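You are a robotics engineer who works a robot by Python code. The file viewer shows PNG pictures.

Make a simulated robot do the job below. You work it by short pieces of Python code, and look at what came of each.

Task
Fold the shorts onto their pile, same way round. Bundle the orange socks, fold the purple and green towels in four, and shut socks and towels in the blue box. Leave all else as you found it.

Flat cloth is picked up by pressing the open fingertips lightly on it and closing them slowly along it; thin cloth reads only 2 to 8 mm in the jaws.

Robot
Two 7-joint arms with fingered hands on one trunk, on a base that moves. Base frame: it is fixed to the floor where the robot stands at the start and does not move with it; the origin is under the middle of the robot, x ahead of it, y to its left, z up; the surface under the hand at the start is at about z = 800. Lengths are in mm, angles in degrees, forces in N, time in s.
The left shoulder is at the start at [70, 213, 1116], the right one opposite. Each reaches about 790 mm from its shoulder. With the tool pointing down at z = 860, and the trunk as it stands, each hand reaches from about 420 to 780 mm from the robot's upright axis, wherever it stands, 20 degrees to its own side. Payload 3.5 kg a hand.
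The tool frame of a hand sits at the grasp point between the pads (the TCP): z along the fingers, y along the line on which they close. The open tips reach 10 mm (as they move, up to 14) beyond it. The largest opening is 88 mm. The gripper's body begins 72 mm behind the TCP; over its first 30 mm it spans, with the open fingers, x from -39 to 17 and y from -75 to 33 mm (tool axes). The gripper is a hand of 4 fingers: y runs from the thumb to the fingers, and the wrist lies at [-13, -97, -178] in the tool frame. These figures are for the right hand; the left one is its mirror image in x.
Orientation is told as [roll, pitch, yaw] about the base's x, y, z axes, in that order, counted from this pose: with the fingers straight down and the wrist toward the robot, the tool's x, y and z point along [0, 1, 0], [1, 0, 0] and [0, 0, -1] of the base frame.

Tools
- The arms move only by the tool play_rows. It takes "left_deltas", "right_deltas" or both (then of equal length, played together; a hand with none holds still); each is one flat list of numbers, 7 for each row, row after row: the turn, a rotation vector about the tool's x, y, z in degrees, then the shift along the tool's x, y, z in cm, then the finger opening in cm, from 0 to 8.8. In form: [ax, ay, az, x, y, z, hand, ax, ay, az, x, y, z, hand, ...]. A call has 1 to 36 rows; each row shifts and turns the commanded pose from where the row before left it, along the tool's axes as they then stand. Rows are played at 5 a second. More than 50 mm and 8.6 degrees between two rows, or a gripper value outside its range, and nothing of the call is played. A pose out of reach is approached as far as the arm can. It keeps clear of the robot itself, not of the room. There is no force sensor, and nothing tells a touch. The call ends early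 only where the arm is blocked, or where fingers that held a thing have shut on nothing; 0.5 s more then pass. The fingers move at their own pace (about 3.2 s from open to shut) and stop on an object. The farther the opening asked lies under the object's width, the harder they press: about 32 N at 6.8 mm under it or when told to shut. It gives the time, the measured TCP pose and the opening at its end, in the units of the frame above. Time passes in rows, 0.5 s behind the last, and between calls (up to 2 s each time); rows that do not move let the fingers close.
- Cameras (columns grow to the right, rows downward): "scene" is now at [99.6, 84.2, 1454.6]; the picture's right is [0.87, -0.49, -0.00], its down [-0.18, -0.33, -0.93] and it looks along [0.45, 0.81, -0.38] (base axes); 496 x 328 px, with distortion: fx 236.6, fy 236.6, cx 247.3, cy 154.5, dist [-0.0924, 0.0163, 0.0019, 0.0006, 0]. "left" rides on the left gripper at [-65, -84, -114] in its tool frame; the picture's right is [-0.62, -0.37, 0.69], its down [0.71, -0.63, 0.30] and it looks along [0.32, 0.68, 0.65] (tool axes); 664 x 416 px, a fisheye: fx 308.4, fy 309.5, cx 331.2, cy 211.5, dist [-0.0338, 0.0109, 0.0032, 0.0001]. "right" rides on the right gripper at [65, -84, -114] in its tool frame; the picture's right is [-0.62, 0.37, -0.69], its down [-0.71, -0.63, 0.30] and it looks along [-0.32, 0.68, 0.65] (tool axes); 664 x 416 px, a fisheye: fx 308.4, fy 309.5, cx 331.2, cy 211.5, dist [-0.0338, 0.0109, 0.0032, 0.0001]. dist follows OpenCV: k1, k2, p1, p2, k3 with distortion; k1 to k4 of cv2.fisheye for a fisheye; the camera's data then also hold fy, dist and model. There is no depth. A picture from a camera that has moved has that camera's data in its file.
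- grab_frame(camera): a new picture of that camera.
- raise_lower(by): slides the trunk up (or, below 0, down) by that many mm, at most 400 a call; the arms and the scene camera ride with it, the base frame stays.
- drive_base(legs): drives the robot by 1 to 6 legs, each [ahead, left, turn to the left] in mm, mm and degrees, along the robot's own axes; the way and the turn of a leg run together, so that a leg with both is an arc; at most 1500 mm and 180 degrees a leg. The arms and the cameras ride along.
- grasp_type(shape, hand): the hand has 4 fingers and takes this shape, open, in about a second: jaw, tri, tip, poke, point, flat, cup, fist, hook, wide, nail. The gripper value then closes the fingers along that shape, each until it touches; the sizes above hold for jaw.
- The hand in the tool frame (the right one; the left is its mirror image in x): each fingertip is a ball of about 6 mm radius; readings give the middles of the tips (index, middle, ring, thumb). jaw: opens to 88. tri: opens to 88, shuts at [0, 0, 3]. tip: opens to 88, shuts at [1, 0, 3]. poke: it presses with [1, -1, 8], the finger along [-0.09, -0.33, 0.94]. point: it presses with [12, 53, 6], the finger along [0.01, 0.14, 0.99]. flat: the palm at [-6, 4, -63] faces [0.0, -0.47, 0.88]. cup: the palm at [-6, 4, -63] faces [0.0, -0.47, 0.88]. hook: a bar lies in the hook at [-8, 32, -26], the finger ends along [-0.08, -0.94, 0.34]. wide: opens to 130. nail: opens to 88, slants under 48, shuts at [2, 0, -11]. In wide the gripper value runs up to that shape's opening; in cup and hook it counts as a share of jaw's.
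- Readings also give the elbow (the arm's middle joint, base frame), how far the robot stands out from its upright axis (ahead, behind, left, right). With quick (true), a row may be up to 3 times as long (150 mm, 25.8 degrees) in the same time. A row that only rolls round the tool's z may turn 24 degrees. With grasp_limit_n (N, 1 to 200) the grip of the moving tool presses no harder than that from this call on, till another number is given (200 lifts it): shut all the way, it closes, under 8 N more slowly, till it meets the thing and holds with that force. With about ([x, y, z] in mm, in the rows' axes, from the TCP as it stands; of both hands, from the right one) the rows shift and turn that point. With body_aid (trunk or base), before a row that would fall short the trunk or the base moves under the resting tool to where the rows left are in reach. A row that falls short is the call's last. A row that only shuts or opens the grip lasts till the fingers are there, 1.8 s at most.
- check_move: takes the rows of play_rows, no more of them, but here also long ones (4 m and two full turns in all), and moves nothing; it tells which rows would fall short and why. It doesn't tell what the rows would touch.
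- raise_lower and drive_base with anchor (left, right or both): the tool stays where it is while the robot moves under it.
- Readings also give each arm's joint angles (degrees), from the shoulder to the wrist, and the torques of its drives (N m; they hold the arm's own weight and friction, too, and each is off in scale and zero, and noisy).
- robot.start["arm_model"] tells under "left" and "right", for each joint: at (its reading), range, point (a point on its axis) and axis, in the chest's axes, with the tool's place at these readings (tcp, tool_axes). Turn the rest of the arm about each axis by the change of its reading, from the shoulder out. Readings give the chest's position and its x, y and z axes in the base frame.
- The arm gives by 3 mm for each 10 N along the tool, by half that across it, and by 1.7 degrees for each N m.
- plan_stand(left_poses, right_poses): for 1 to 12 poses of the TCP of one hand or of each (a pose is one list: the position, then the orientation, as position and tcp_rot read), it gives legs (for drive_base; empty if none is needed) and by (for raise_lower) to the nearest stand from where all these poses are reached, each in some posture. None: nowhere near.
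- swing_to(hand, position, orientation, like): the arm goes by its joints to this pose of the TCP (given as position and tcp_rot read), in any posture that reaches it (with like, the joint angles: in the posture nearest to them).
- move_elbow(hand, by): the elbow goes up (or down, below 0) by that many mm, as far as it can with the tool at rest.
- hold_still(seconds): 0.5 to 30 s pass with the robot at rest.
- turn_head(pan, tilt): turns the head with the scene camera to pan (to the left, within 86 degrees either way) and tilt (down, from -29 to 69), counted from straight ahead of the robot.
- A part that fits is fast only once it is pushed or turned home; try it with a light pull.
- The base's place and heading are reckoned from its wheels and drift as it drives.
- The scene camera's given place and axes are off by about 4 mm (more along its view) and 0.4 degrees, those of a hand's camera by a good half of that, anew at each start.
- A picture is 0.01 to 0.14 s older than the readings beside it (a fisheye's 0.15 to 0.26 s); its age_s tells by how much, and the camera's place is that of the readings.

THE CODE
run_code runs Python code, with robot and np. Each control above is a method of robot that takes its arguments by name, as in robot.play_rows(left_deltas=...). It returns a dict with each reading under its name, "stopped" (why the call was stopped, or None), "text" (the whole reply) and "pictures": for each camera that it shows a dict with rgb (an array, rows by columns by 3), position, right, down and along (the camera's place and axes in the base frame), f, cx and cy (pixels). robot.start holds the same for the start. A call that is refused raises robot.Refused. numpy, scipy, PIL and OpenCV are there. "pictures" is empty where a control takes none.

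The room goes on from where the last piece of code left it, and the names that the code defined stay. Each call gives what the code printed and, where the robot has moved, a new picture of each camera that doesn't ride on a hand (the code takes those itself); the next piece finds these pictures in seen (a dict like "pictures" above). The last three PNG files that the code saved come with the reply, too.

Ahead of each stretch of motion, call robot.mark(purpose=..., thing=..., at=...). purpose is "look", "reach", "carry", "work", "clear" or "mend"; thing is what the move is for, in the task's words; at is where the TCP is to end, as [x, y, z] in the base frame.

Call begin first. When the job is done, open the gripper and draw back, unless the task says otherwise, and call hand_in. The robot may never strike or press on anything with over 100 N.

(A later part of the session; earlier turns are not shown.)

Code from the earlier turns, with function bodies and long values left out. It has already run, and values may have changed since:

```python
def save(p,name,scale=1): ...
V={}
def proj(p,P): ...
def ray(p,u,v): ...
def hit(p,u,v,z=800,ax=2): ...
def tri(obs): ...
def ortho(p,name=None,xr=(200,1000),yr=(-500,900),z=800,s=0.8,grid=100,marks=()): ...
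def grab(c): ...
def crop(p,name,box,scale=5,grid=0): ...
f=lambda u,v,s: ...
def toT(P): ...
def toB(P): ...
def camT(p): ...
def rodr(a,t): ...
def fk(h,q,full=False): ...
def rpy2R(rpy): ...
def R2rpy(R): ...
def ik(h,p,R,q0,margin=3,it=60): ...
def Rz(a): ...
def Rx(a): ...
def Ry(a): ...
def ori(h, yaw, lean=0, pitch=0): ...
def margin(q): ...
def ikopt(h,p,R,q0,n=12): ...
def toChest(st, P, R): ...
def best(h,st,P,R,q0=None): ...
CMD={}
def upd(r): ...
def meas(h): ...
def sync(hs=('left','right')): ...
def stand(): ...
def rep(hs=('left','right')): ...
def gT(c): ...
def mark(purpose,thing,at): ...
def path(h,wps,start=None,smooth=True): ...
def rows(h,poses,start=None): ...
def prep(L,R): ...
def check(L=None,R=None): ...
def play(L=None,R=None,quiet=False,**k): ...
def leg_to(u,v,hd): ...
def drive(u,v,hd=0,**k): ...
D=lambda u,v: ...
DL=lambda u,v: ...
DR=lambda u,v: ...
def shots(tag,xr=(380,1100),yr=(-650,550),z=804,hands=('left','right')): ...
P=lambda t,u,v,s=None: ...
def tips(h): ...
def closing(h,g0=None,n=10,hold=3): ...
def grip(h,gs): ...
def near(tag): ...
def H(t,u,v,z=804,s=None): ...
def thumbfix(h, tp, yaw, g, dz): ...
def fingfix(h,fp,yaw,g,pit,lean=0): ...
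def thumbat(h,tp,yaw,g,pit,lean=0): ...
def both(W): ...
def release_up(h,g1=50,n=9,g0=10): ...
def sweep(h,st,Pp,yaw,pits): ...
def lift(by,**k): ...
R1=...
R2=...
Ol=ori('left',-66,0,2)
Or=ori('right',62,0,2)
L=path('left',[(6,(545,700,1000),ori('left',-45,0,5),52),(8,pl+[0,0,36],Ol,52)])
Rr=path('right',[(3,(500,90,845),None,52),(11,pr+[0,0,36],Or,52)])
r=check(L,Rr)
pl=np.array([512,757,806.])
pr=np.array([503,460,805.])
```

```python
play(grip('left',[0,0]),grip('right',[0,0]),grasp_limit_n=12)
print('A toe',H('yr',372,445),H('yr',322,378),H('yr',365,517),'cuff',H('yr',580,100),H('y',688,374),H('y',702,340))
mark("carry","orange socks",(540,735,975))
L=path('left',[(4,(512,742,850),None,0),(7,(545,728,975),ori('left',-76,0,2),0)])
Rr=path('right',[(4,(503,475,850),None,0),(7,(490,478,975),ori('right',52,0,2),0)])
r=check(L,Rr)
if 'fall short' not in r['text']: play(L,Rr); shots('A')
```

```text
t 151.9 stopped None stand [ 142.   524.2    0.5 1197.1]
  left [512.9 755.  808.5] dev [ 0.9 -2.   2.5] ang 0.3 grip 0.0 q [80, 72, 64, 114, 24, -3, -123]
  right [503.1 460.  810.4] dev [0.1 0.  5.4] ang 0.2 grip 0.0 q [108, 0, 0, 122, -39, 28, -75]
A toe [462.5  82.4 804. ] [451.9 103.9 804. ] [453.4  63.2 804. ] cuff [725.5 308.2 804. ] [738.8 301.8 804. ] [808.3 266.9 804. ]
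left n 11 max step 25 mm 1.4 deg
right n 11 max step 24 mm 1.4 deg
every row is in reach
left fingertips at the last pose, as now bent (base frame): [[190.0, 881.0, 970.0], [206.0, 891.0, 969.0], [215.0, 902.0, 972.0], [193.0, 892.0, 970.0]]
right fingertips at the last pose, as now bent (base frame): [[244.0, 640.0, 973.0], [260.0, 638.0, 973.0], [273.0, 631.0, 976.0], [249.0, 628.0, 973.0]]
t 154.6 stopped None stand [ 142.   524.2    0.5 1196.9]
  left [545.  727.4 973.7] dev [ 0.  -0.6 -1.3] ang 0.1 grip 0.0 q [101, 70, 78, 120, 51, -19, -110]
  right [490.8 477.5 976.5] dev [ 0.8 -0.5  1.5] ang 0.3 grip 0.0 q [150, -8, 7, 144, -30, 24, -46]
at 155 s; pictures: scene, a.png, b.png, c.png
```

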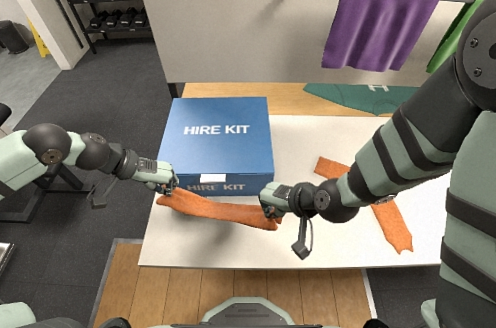

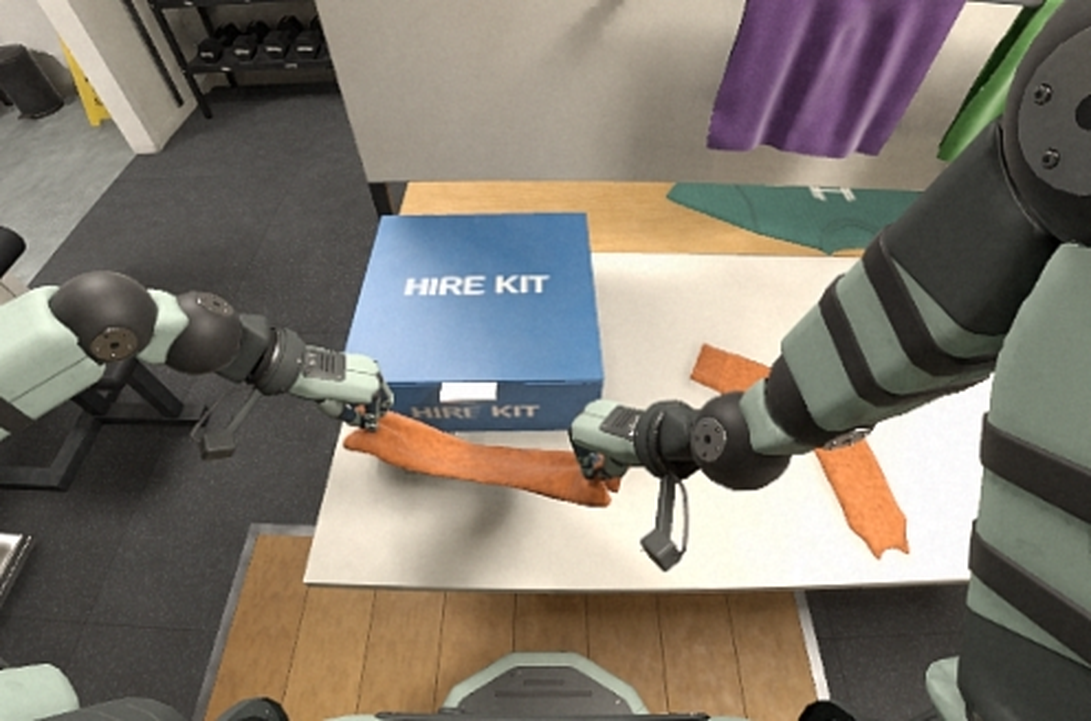

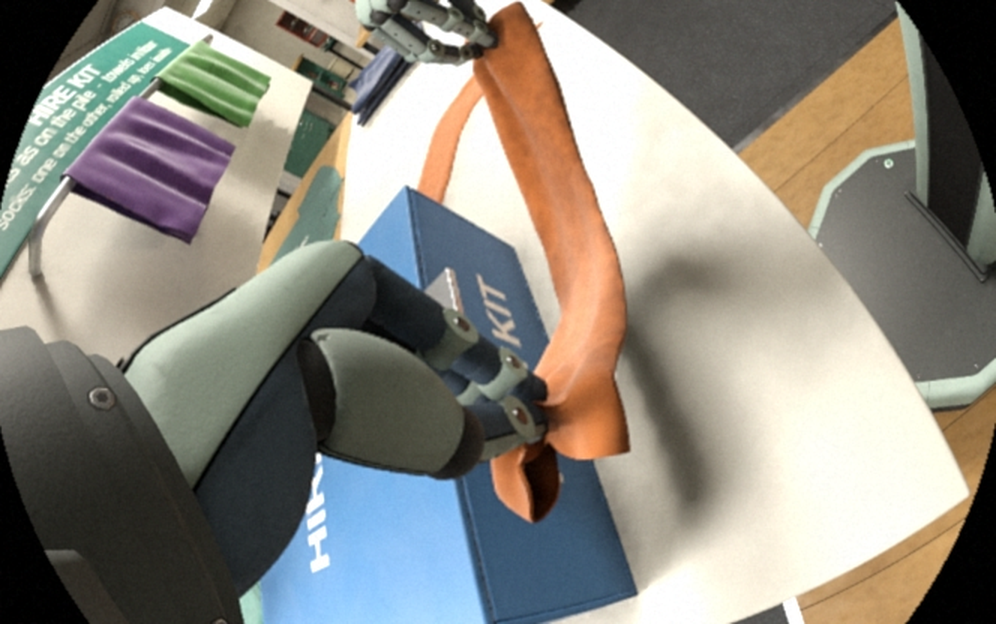

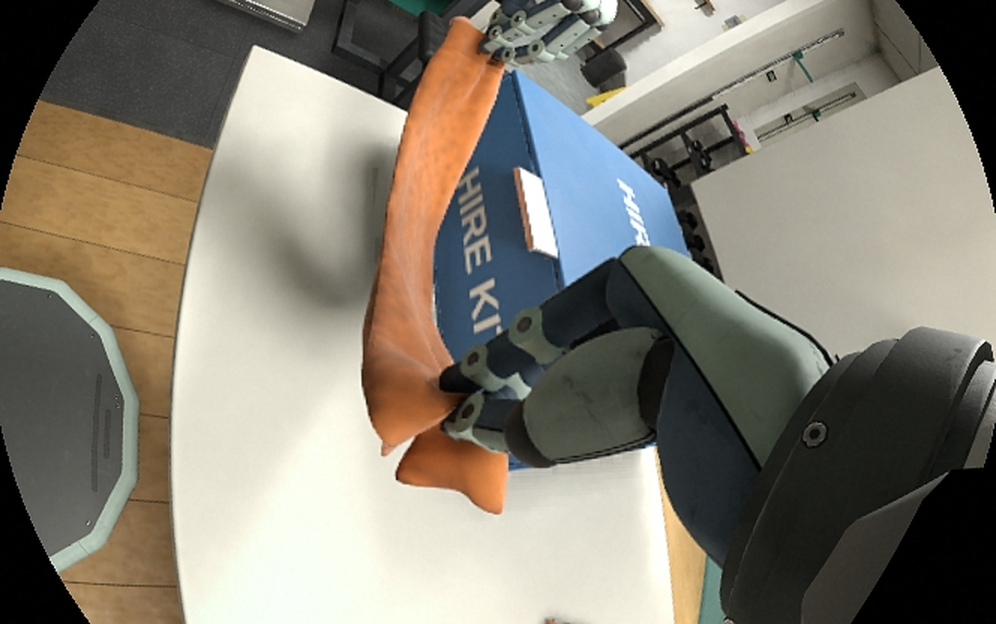

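```python
def drive2(pts,**k):
    off={h:CMD[h][0]-meas(h)[0] for h in CMD}
    s=stand()[:3]; legs=[]
    for u,v,hd in pts:
        th=hd-s[2]; d=Rz(s[2]+th/2).T@np.array([u-s[0],v-s[1],0]); kk=np.sinc(np.radians(th)/2/np.pi)
        legs.append([float(d[0]/kk),float(d[1]/kk),float(th)]); s=(u,v,hd)
    r=upd(robot.drive_base(legs=legs,**k)); sync()
    for h in off: CMD[h][0]=CMD[h][0]+off[h]
    rep(); return r
mark("carry","orange socks",(652,340,975))
drive2([(150,370,-4),(200,330,-25)]); shots('B')
ortho(V['B'],'c.png',xr=(380,900),yr=(-50,500),z=803,s=1.8,grid=50)
```

```text
t 157.7 stopped None stand [ 197.7  333.4  -24.6 1196.9]
  left [650.8 339.1 973.1] dev [ 0.  -0.6 -1.3] ang 0.0 grip 0.0 q [101, 70, 78, 120, 51, -19, -110]
  right [494.8 137.  975.6] dev [ 0.8 -0.5  1.5] ang 0.0 grip 0.0 q [149, -8, 7, 144, -30, 24, -46]
at 158 s; pictures: scene, a.png, b.png, c.png
```

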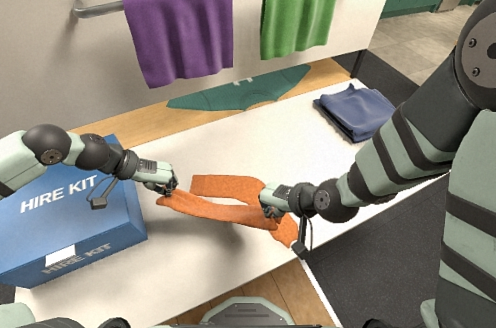

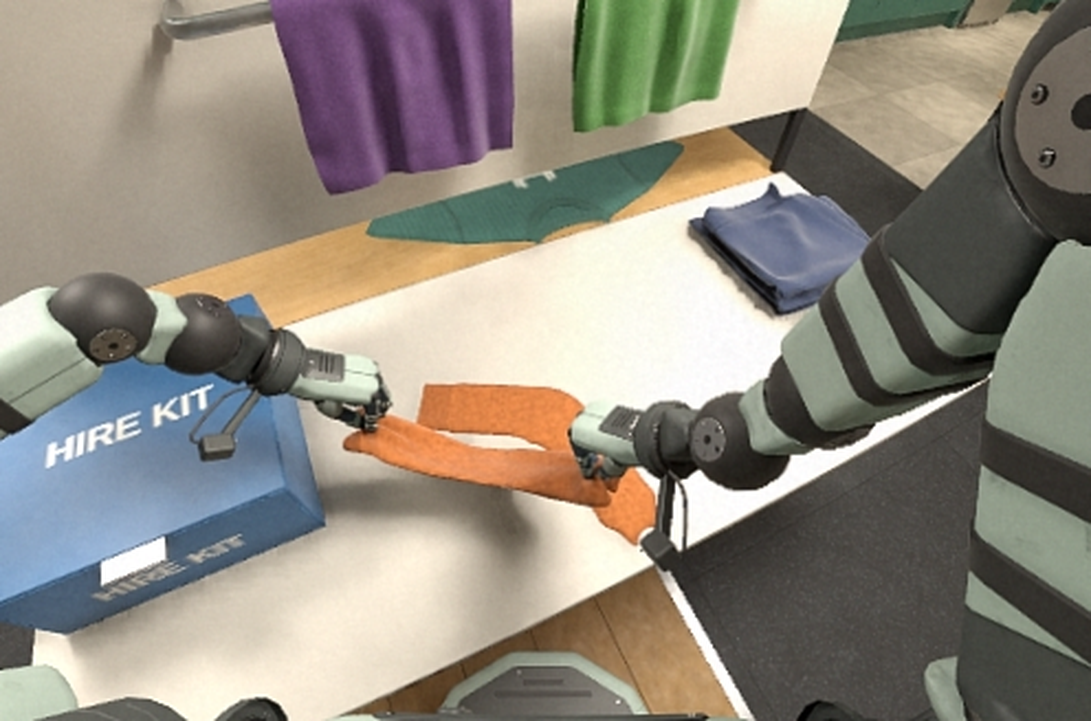

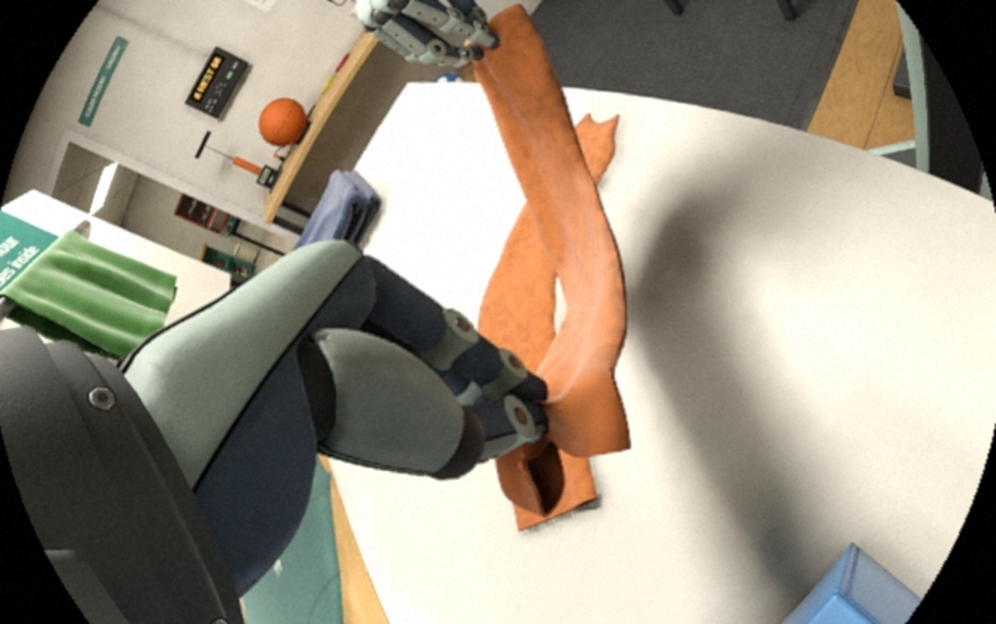

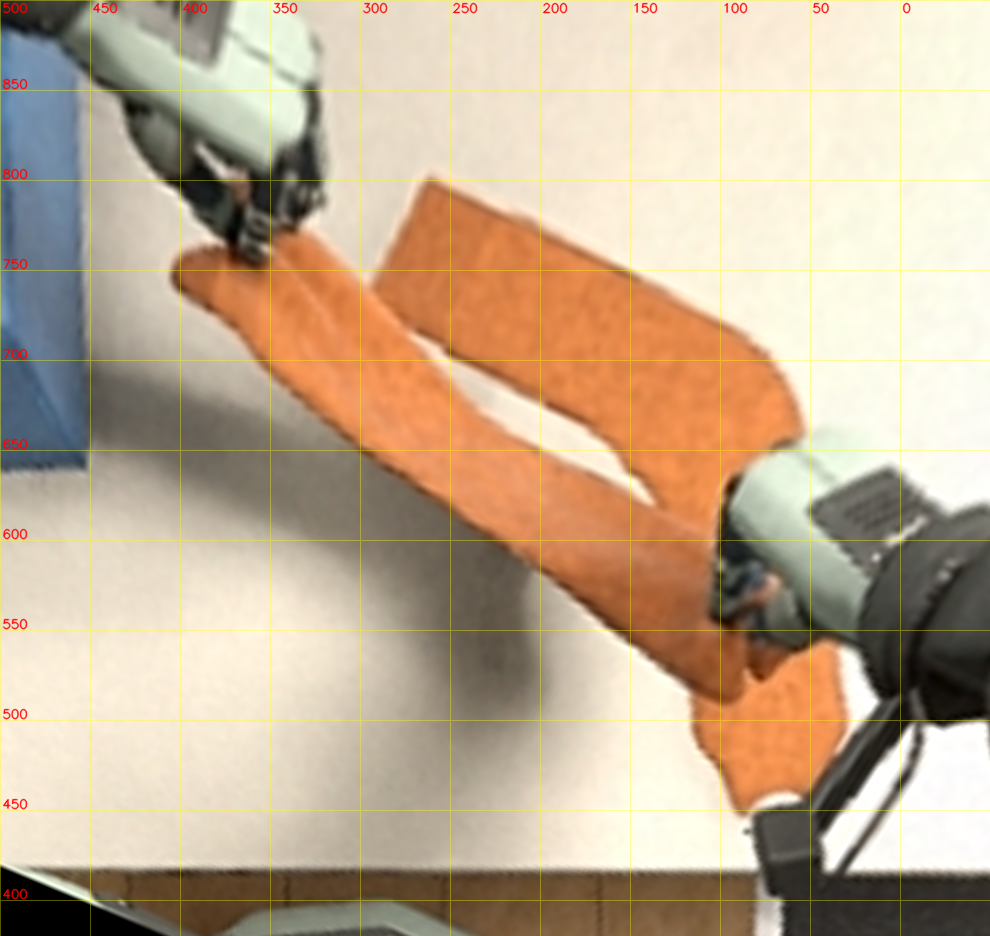

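```python
print('cuff',H('Bl',520,530),H('Bl',597,498),'toe',H('Bl',588,114),H('Bl',620,115))
print('scene',H('B',425,385),H('B',417,425))
ortho(V['Bl'],'a.png',xr=(380,900),yr=(-50,500),z=803,s=1.5,grid=50)
save(V['Br'],'b.png',1.5)
tl=np.array([741,226,0.]); tr=np.array([520,79,0.]); nrm=np.array([0.555,-0.832,0])
Ol=ori('left',-116,0,0); Or=ori('right',12,0,0)
W=[(8,108,960),(3,108,928),(4,75,893),(4,36,857),(4,0,828)]
L=path('left',[(n,tl+nrm*o+[0,0,z],Ol,0) for n,o,z in W]); Rr=path('right',[(n,tr+nrm*o+[0,0,z],Or,0) for n,o,z in W])
r=check(L,Rr)
```

```text
cuff [791.4 269.6 804. ] [722.9 302.1 804. ] toe [453.6  44.5 804. ] [446.8  90.6 804. ]
scene [799.1 262.2 804. ] [735.6 294.1 804. ]
left n 23 max step 46 mm 1.8 deg
right n 23 max step 32 mm 1.8 deg
every row is in reach
left fingertips at the last pose, as now bent (base frame): [[578.0, 510.0, 824.0], [591.0, 509.0, 823.0], [605.0, 511.0, 827.0], [584.0, 517.0, 825.0]]
right fingertips at the last pose, as now bent (base frame): [[437.0, 292.0, 827.0], [449.0, 281.0, 827.0], [454.0, 267.0, 830.0], [436.0, 280.0, 827.0]]
at 158 s; pictures: scene, a.png, b.png
```

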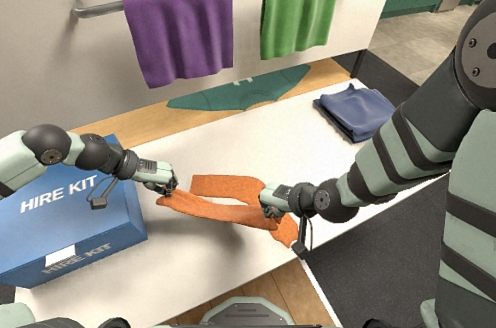

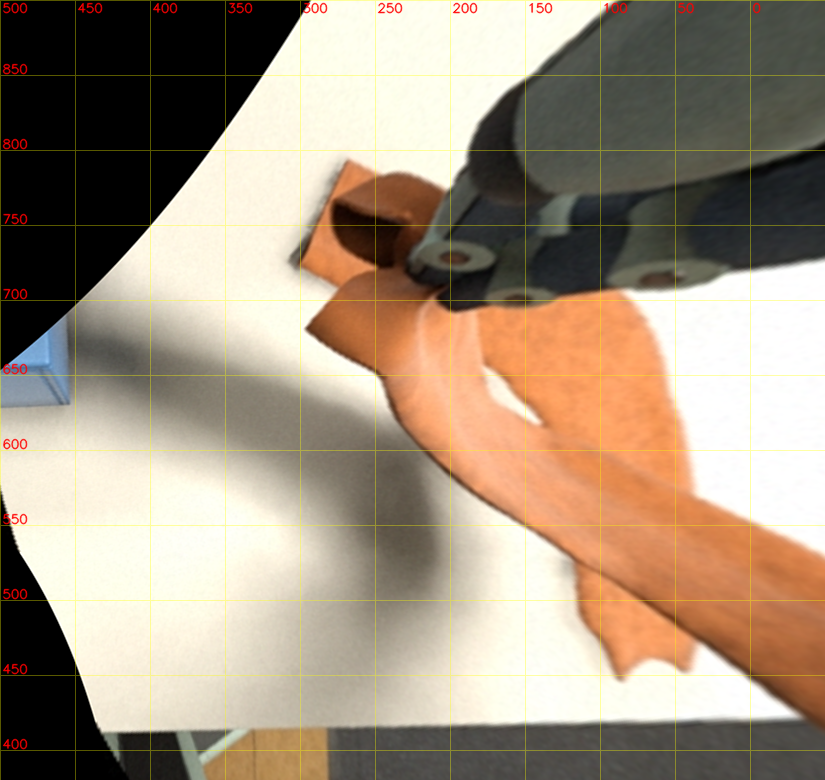

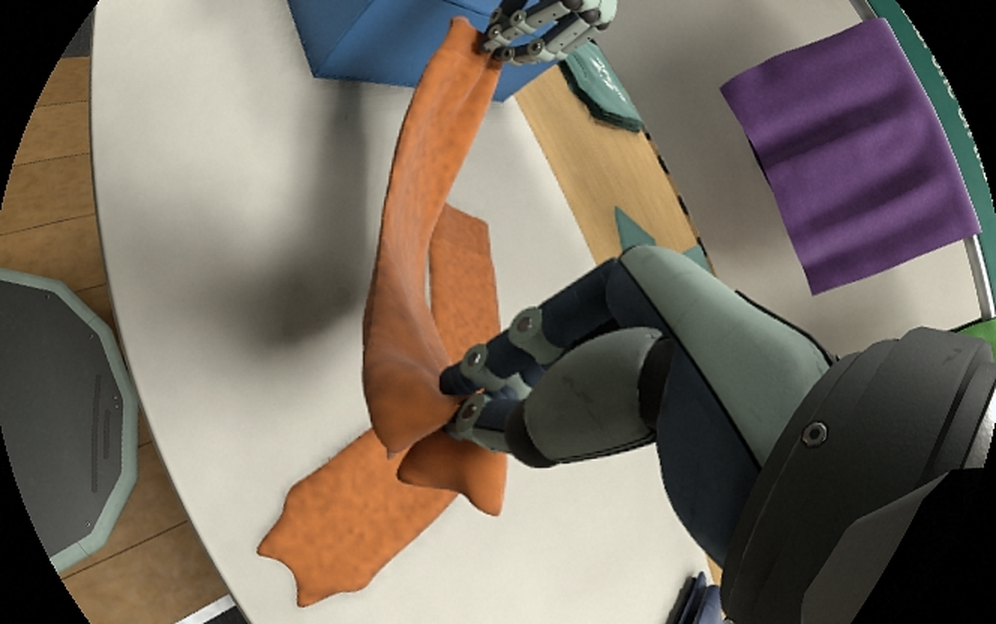

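```python
tl=np.array([735,229,0.]); tr=np.array([519,78,0.])
L=path('left',[(n,tl+nrm*o+[0,0,z],Ol,0) for n,o,z in W]); Rr=path('right',[(n,tr+nrm*o+[0,0,z],Or,0) for n,o,z in W])
mark("carry","orange socks",tl+[0,0,828])
play(L[:15],Rr[:15]); shots('C')
```

```text
t 162.5 stopped None stand [ 197.7  333.4  -24.6 1197.3]
  left [776.  166.6 891.7] dev [-0.6  0.  -1.3] ang 0.3 grip 0.0 q [91, 15, 65, 45, 45, -47, -133]
  right [561.1  15.9 894.9] dev [0.4 0.3 1.9] ang 0.2 grip 0.0 q [128, 1, -4, 120, -27, 21, -43]
at 162 s; pictures: scene, a.png, b.png, c.png
```

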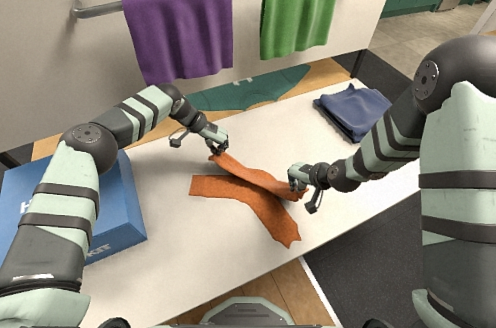

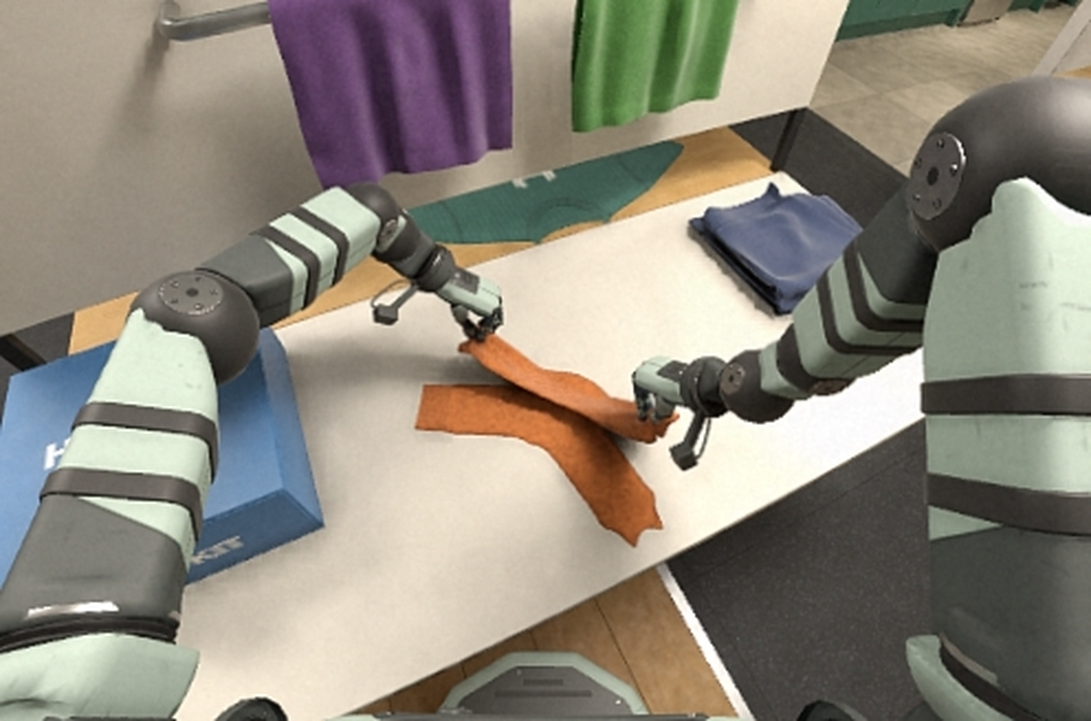

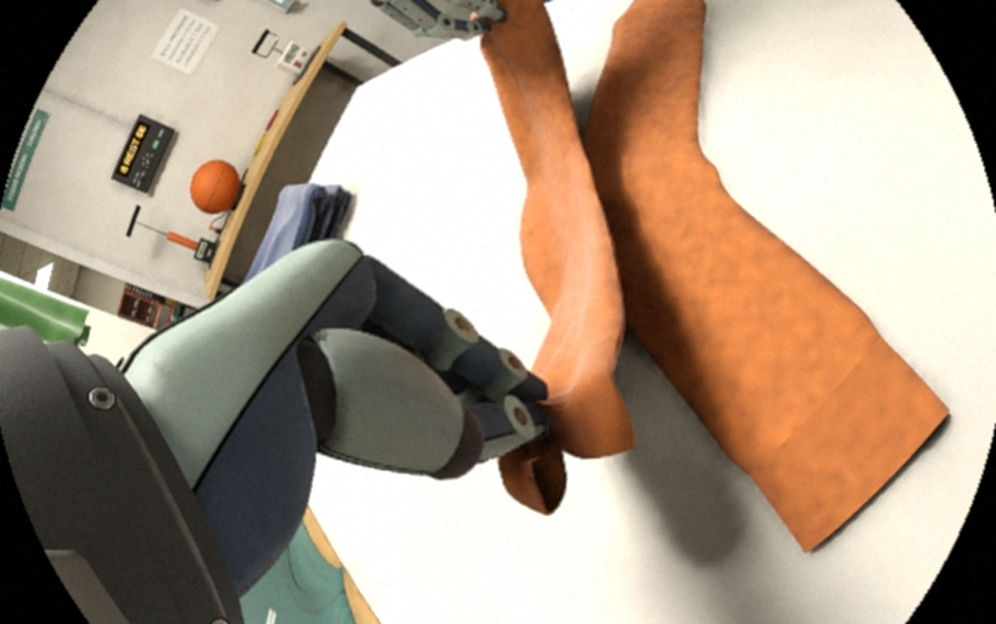

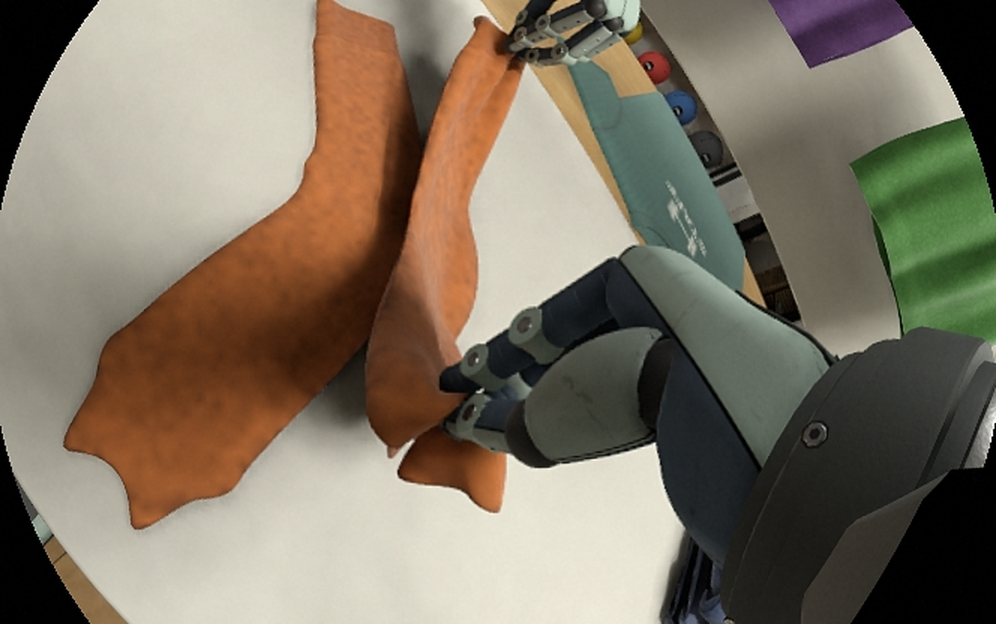

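```python
play(L[15:],Rr[15:]); shots('D')
ortho(V['D'],'a.png',xr=(380,900),yr=(-100,450),z=806,s=1.8,grid=50)
```

```text
t 165.3 stopped None stand [ 197.7  333.4  -24.6 1196.4]
  left [734.5 229.  827. ] dev [-0.5  0.  -1. ] ang 0.5 grip 0.0 q [83, 31, 72, 68, 43, -31, -135]
  right [519.3  79.1 830.5] dev [0.3 1.1 2.5] ang 0.2 grip 0.0 q [116, -4, 2, 126, -25, 40, -44]
at 165 s; pictures: scene, b.png, c.png, a.png
```

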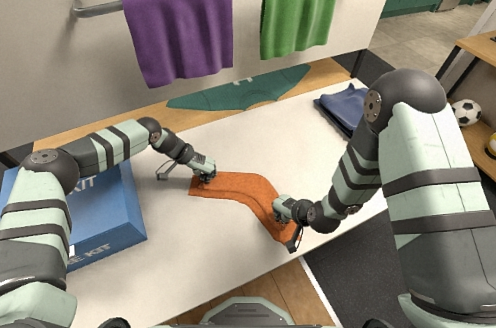

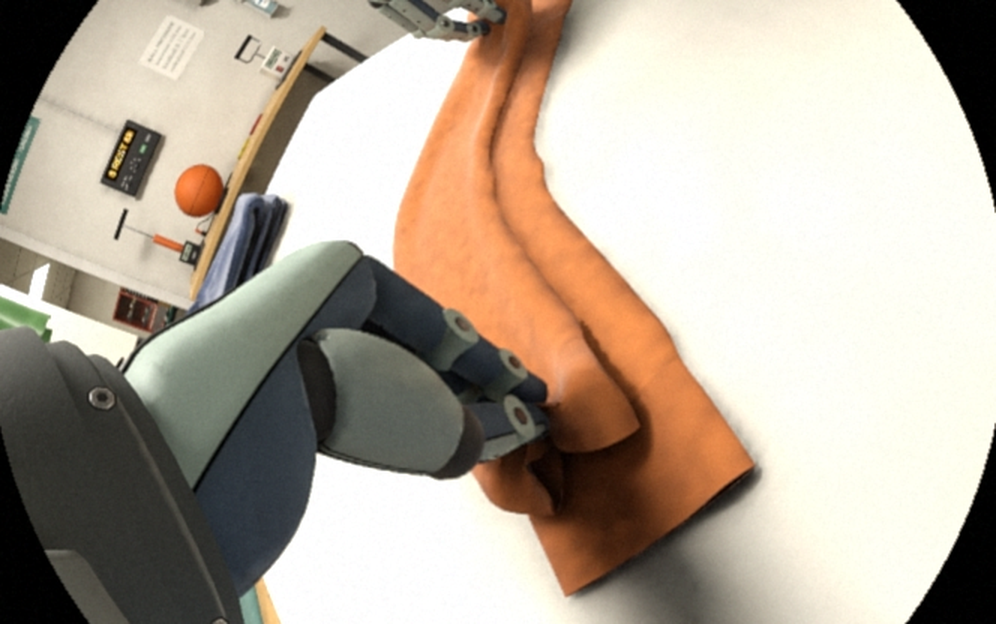

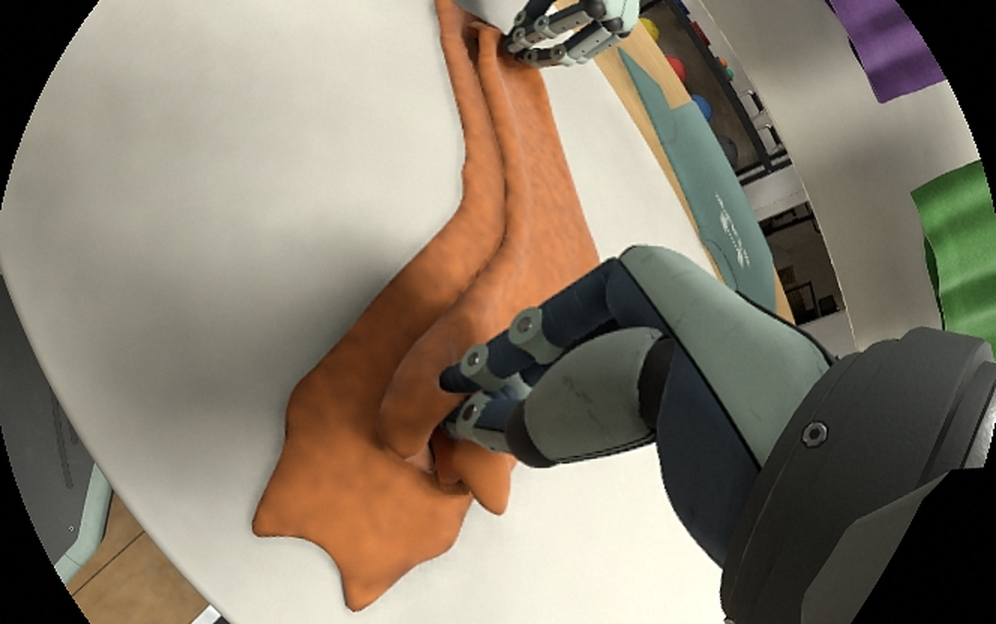

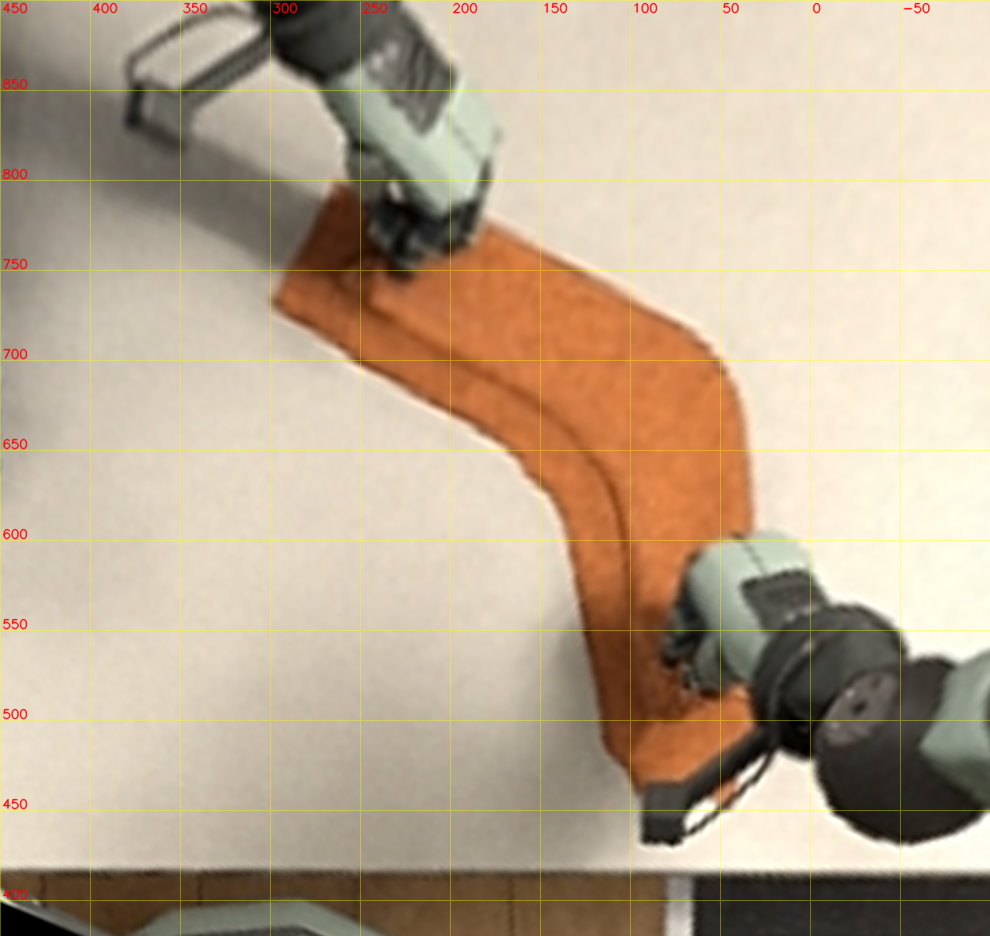

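```python
ch=np.array([0.82,0.57,0])
tl2=tl-nrm*17+ch*5; tr2=tr-nrm*14-ch*5
mark("carry","orange socks",tl2+[0,0,830])
play(path('left',[(3,tl-nrm*18+ch*6+[0,0,842],None,0),(2,tl-nrm*26+ch*8+[0,0,838],None,0),(2,tl2+[0,0,830],None,0)]),path('right',[(3,tr-nrm*18-ch*6+[0,0,840],None,0),(2,tr-nrm*24-ch*8+[0,0,836],None,0),(2,tr2+[0,0,828],None,0)]))
shots('D'); ortho(V['D'],'a.png',xr=(380,900),yr=(-100,450),z=806,s=1.8,grid=50)
```

```text
t 167.2 stopped None stand [ 197.7  333.4  -24.6 1196.4]
  left [729.2 246.6 829.2] dev [-0.5  0.6 -0.8] ang 0.4 grip 0.0 q [84, 35, 71, 73, 42, -30, -135]
  right [507.3  87.4 830.9] dev [0.2 0.6 2.9] ang 0.2 grip 0.0 q [115, -4, 2, 128, -26, 43, -45]
at 167 s; pictures: scene, b.png, c.png, a.png
```

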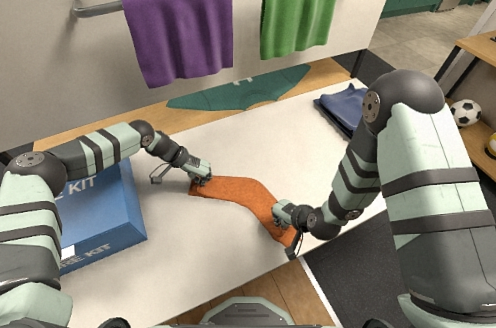

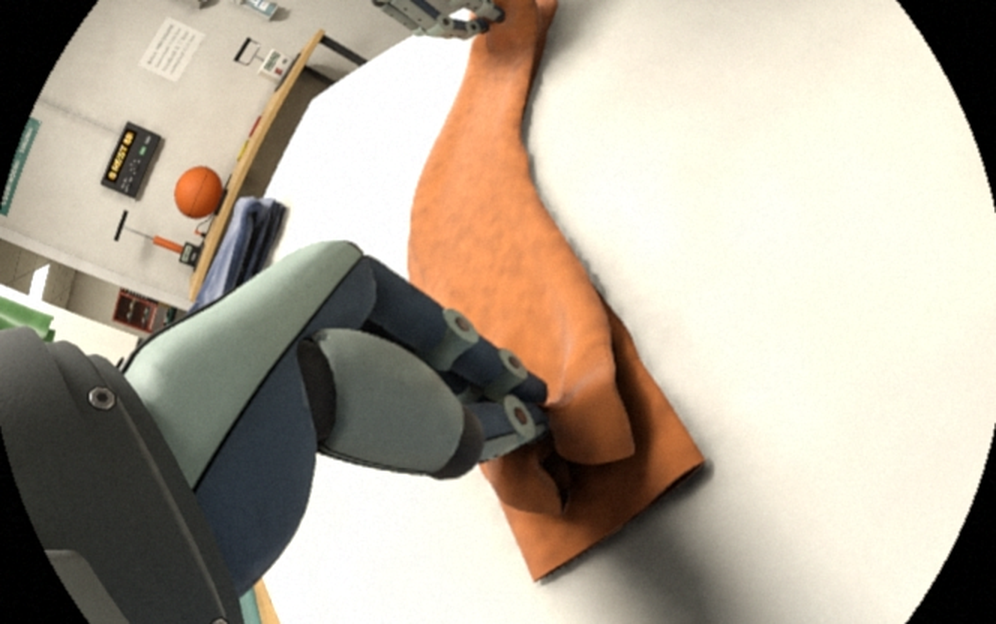

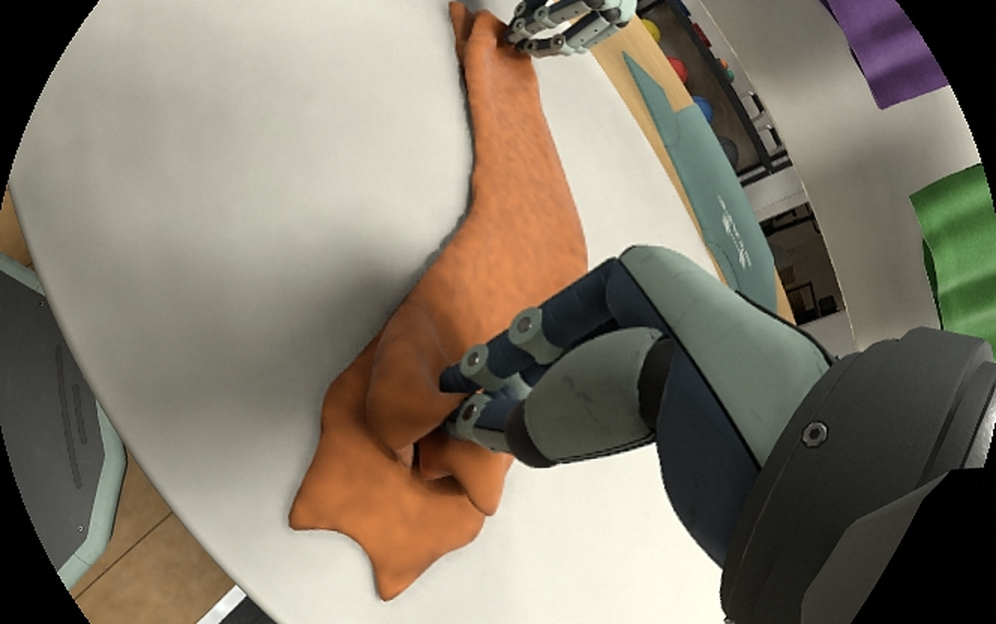

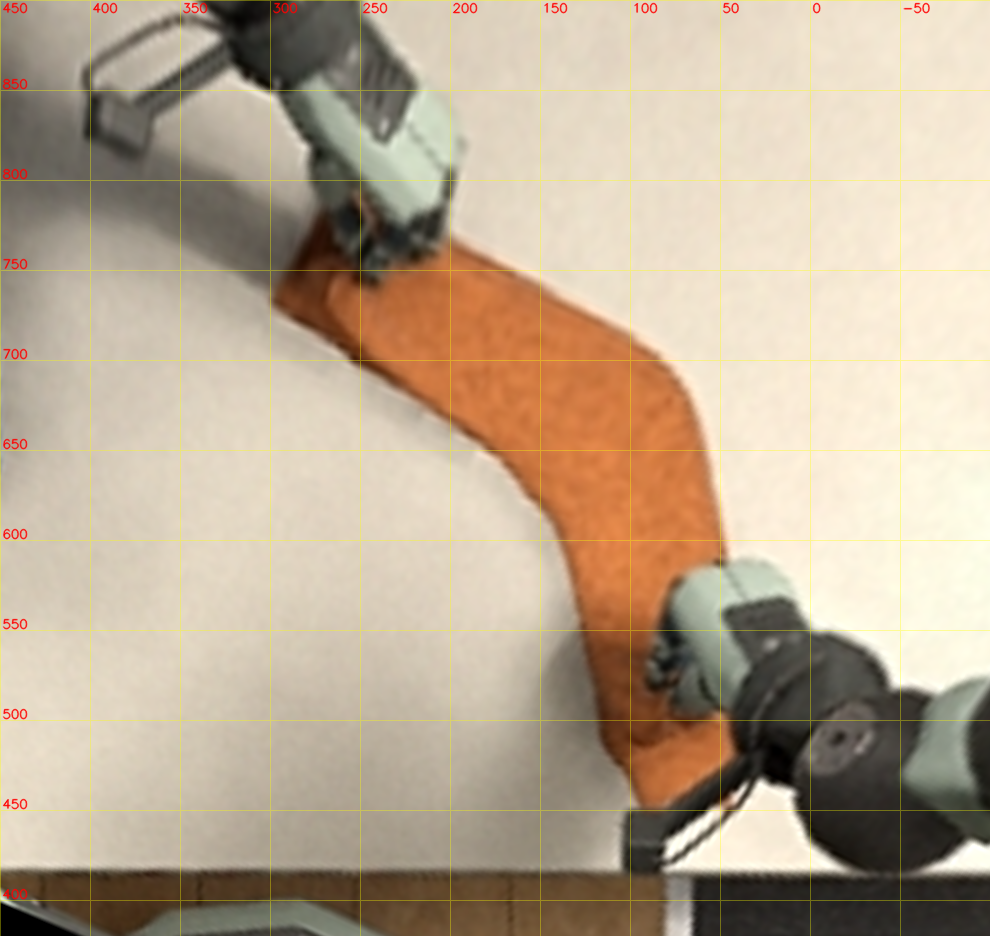

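```python
def release_out(h,g1=60,n=11,rise=4,k=0.8):
    p,R,g=CMD[h]; y=R[:,1]
    return [(p-y*gg/2*k+[0,0,rise*gg/g1],R,gg) for gg in np.linspace(12,g1,n)]
L=release_out('left'); Rr=release_out('right')
L+=path('left',[(4,L[-1][0]+[0,0,60],None,70)],start=L[-1]); Rr+=path('right',[(4,Rr[-1][0]+[0,0,45],None,70)],start=Rr[-1])
r=check(L,Rr)
if 'fall short' not in r['text']:
    mark("clear","orange socks",L[-1][0]); play(L,Rr); shots('E')
```

```text
left n 15 max step 21 mm 0.0 deg
right n 15 max step 15 mm 0.0 deg
every row is in reach
left fingertips at the last pose, as now bent (base frame): [[560.0, 547.0, 890.0], [573.0, 546.0, 889.0], [587.0, 549.0, 893.0], [566.0, 554.0, 891.0]]
right fingertips at the last pose, as now bent (base frame): [[403.0, 280.0, 876.0], [415.0, 268.0, 876.0], [420.0, 255.0, 879.0], [402.0, 268.0, 876.0]]
t 170.8 stopped None stand [ 197.7  333.4  -24.6 1196.7]
  left [739.8 267.9 892.9] dev [-0.4  0.3 -1.1] ang 0.3 grip 71.3 q [92, 41, 72, 78, 48, -32, -134]
  right [483.5  82.7 879.3] dev [-0.2  0.9  2.3] ang 0.2 grip 68.6 q [125, -1, 0, 138, -28, 41, -49]
at 171 s; pictures: scene, a.png, b.png, c.png
```

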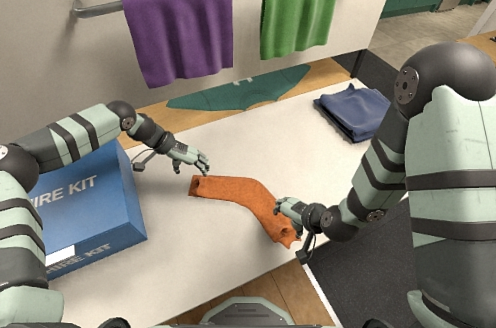

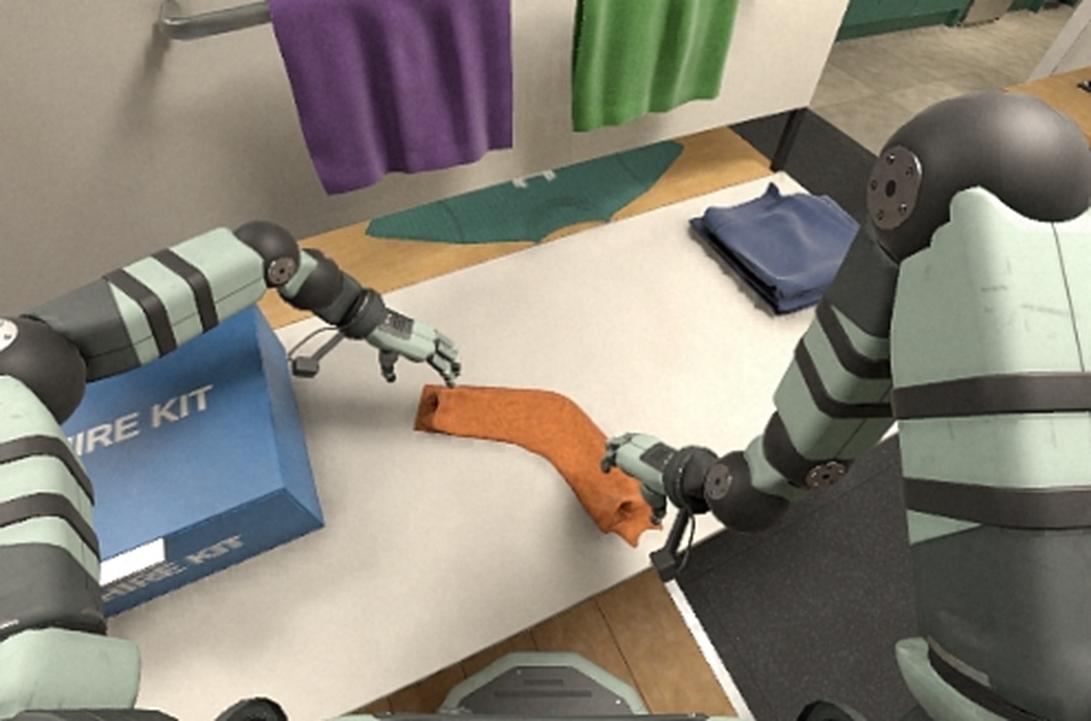

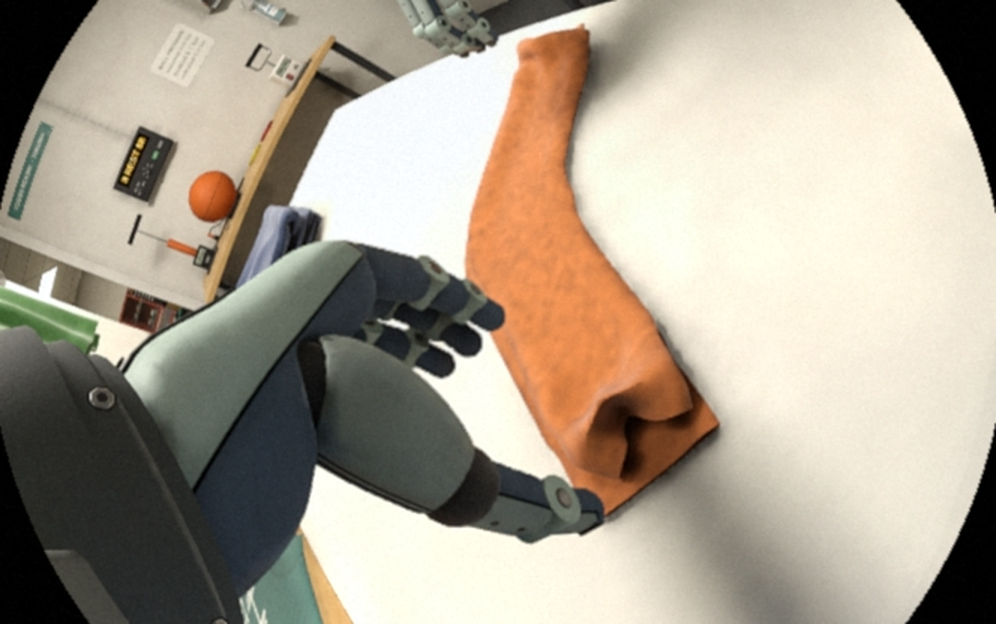

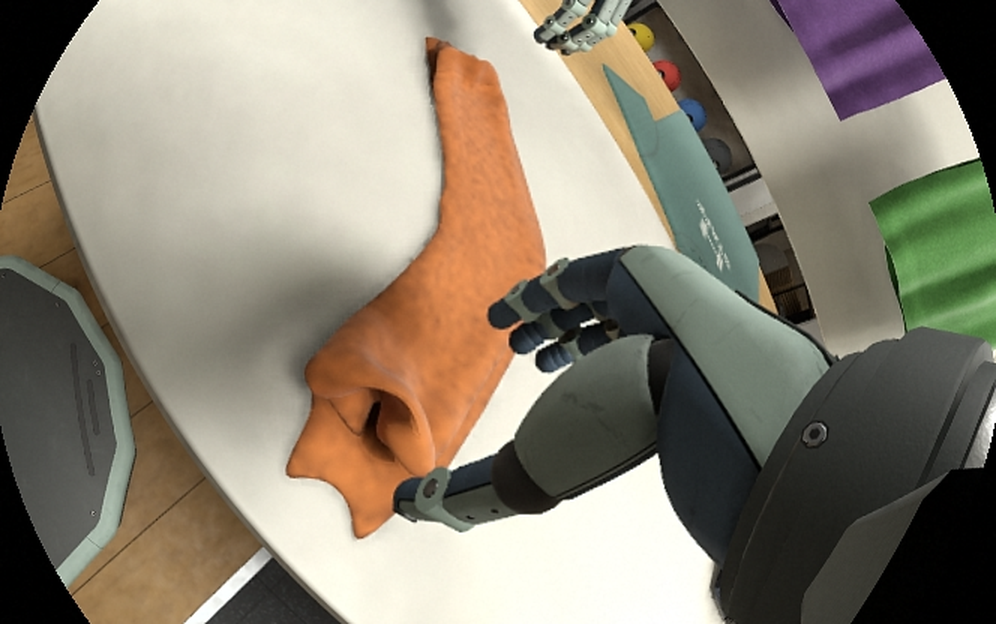

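```python
mark("reach","orange socks",(505,80,850))
drive(195,465,-35)
Rr=path('right',[(6,(500,80,852),ori('right',11,0,2),76)])
r=check(None,Rr)
if 'fall short' not in r['text']:
    play(None,Rr); shots('F',hands=('right',))
    ortho(V['Fr'],'b.png',xr=(400,700),yr=(-50,250),z=806,s=3,grid=50,marks=tips('right'))
```

```text
t 172.7 stopped None stand [ 193.3  464.3  -35.2 1196.8]
  left [716.4 300.7 892.9] dev [-0.4  0.3 -1.1] ang 0.0 grip 71.3 q [92, 41, 72, 78, 48, -33, -134]
  right [430.9 165.6 879.2] dev [-0.2  0.9  2.3] ang 0.0 grip 68.6 q [125, -1, 0, 138, -28, 41, -49]
right n 6 max step 27 mm 1.6 deg
every row is in reach
right fingertips at the last pose, as now bent (base frame): [[452.0, 307.0, 853.0], [460.0, 295.0, 853.0], [468.0, 284.0, 856.0], [388.0, 255.0, 851.0]]
t 174.3 stopped None stand [ 193.3  464.3  -35.2 1196.8]
  right [499.   80.6 854.5] dev [-1.   0.6  2.5] ang 0.1 grip 74.5 q [118, 5, -5, 112, -34, 18, -57]
at 174 s; pictures: scene, a.png, c.png, b.png
```

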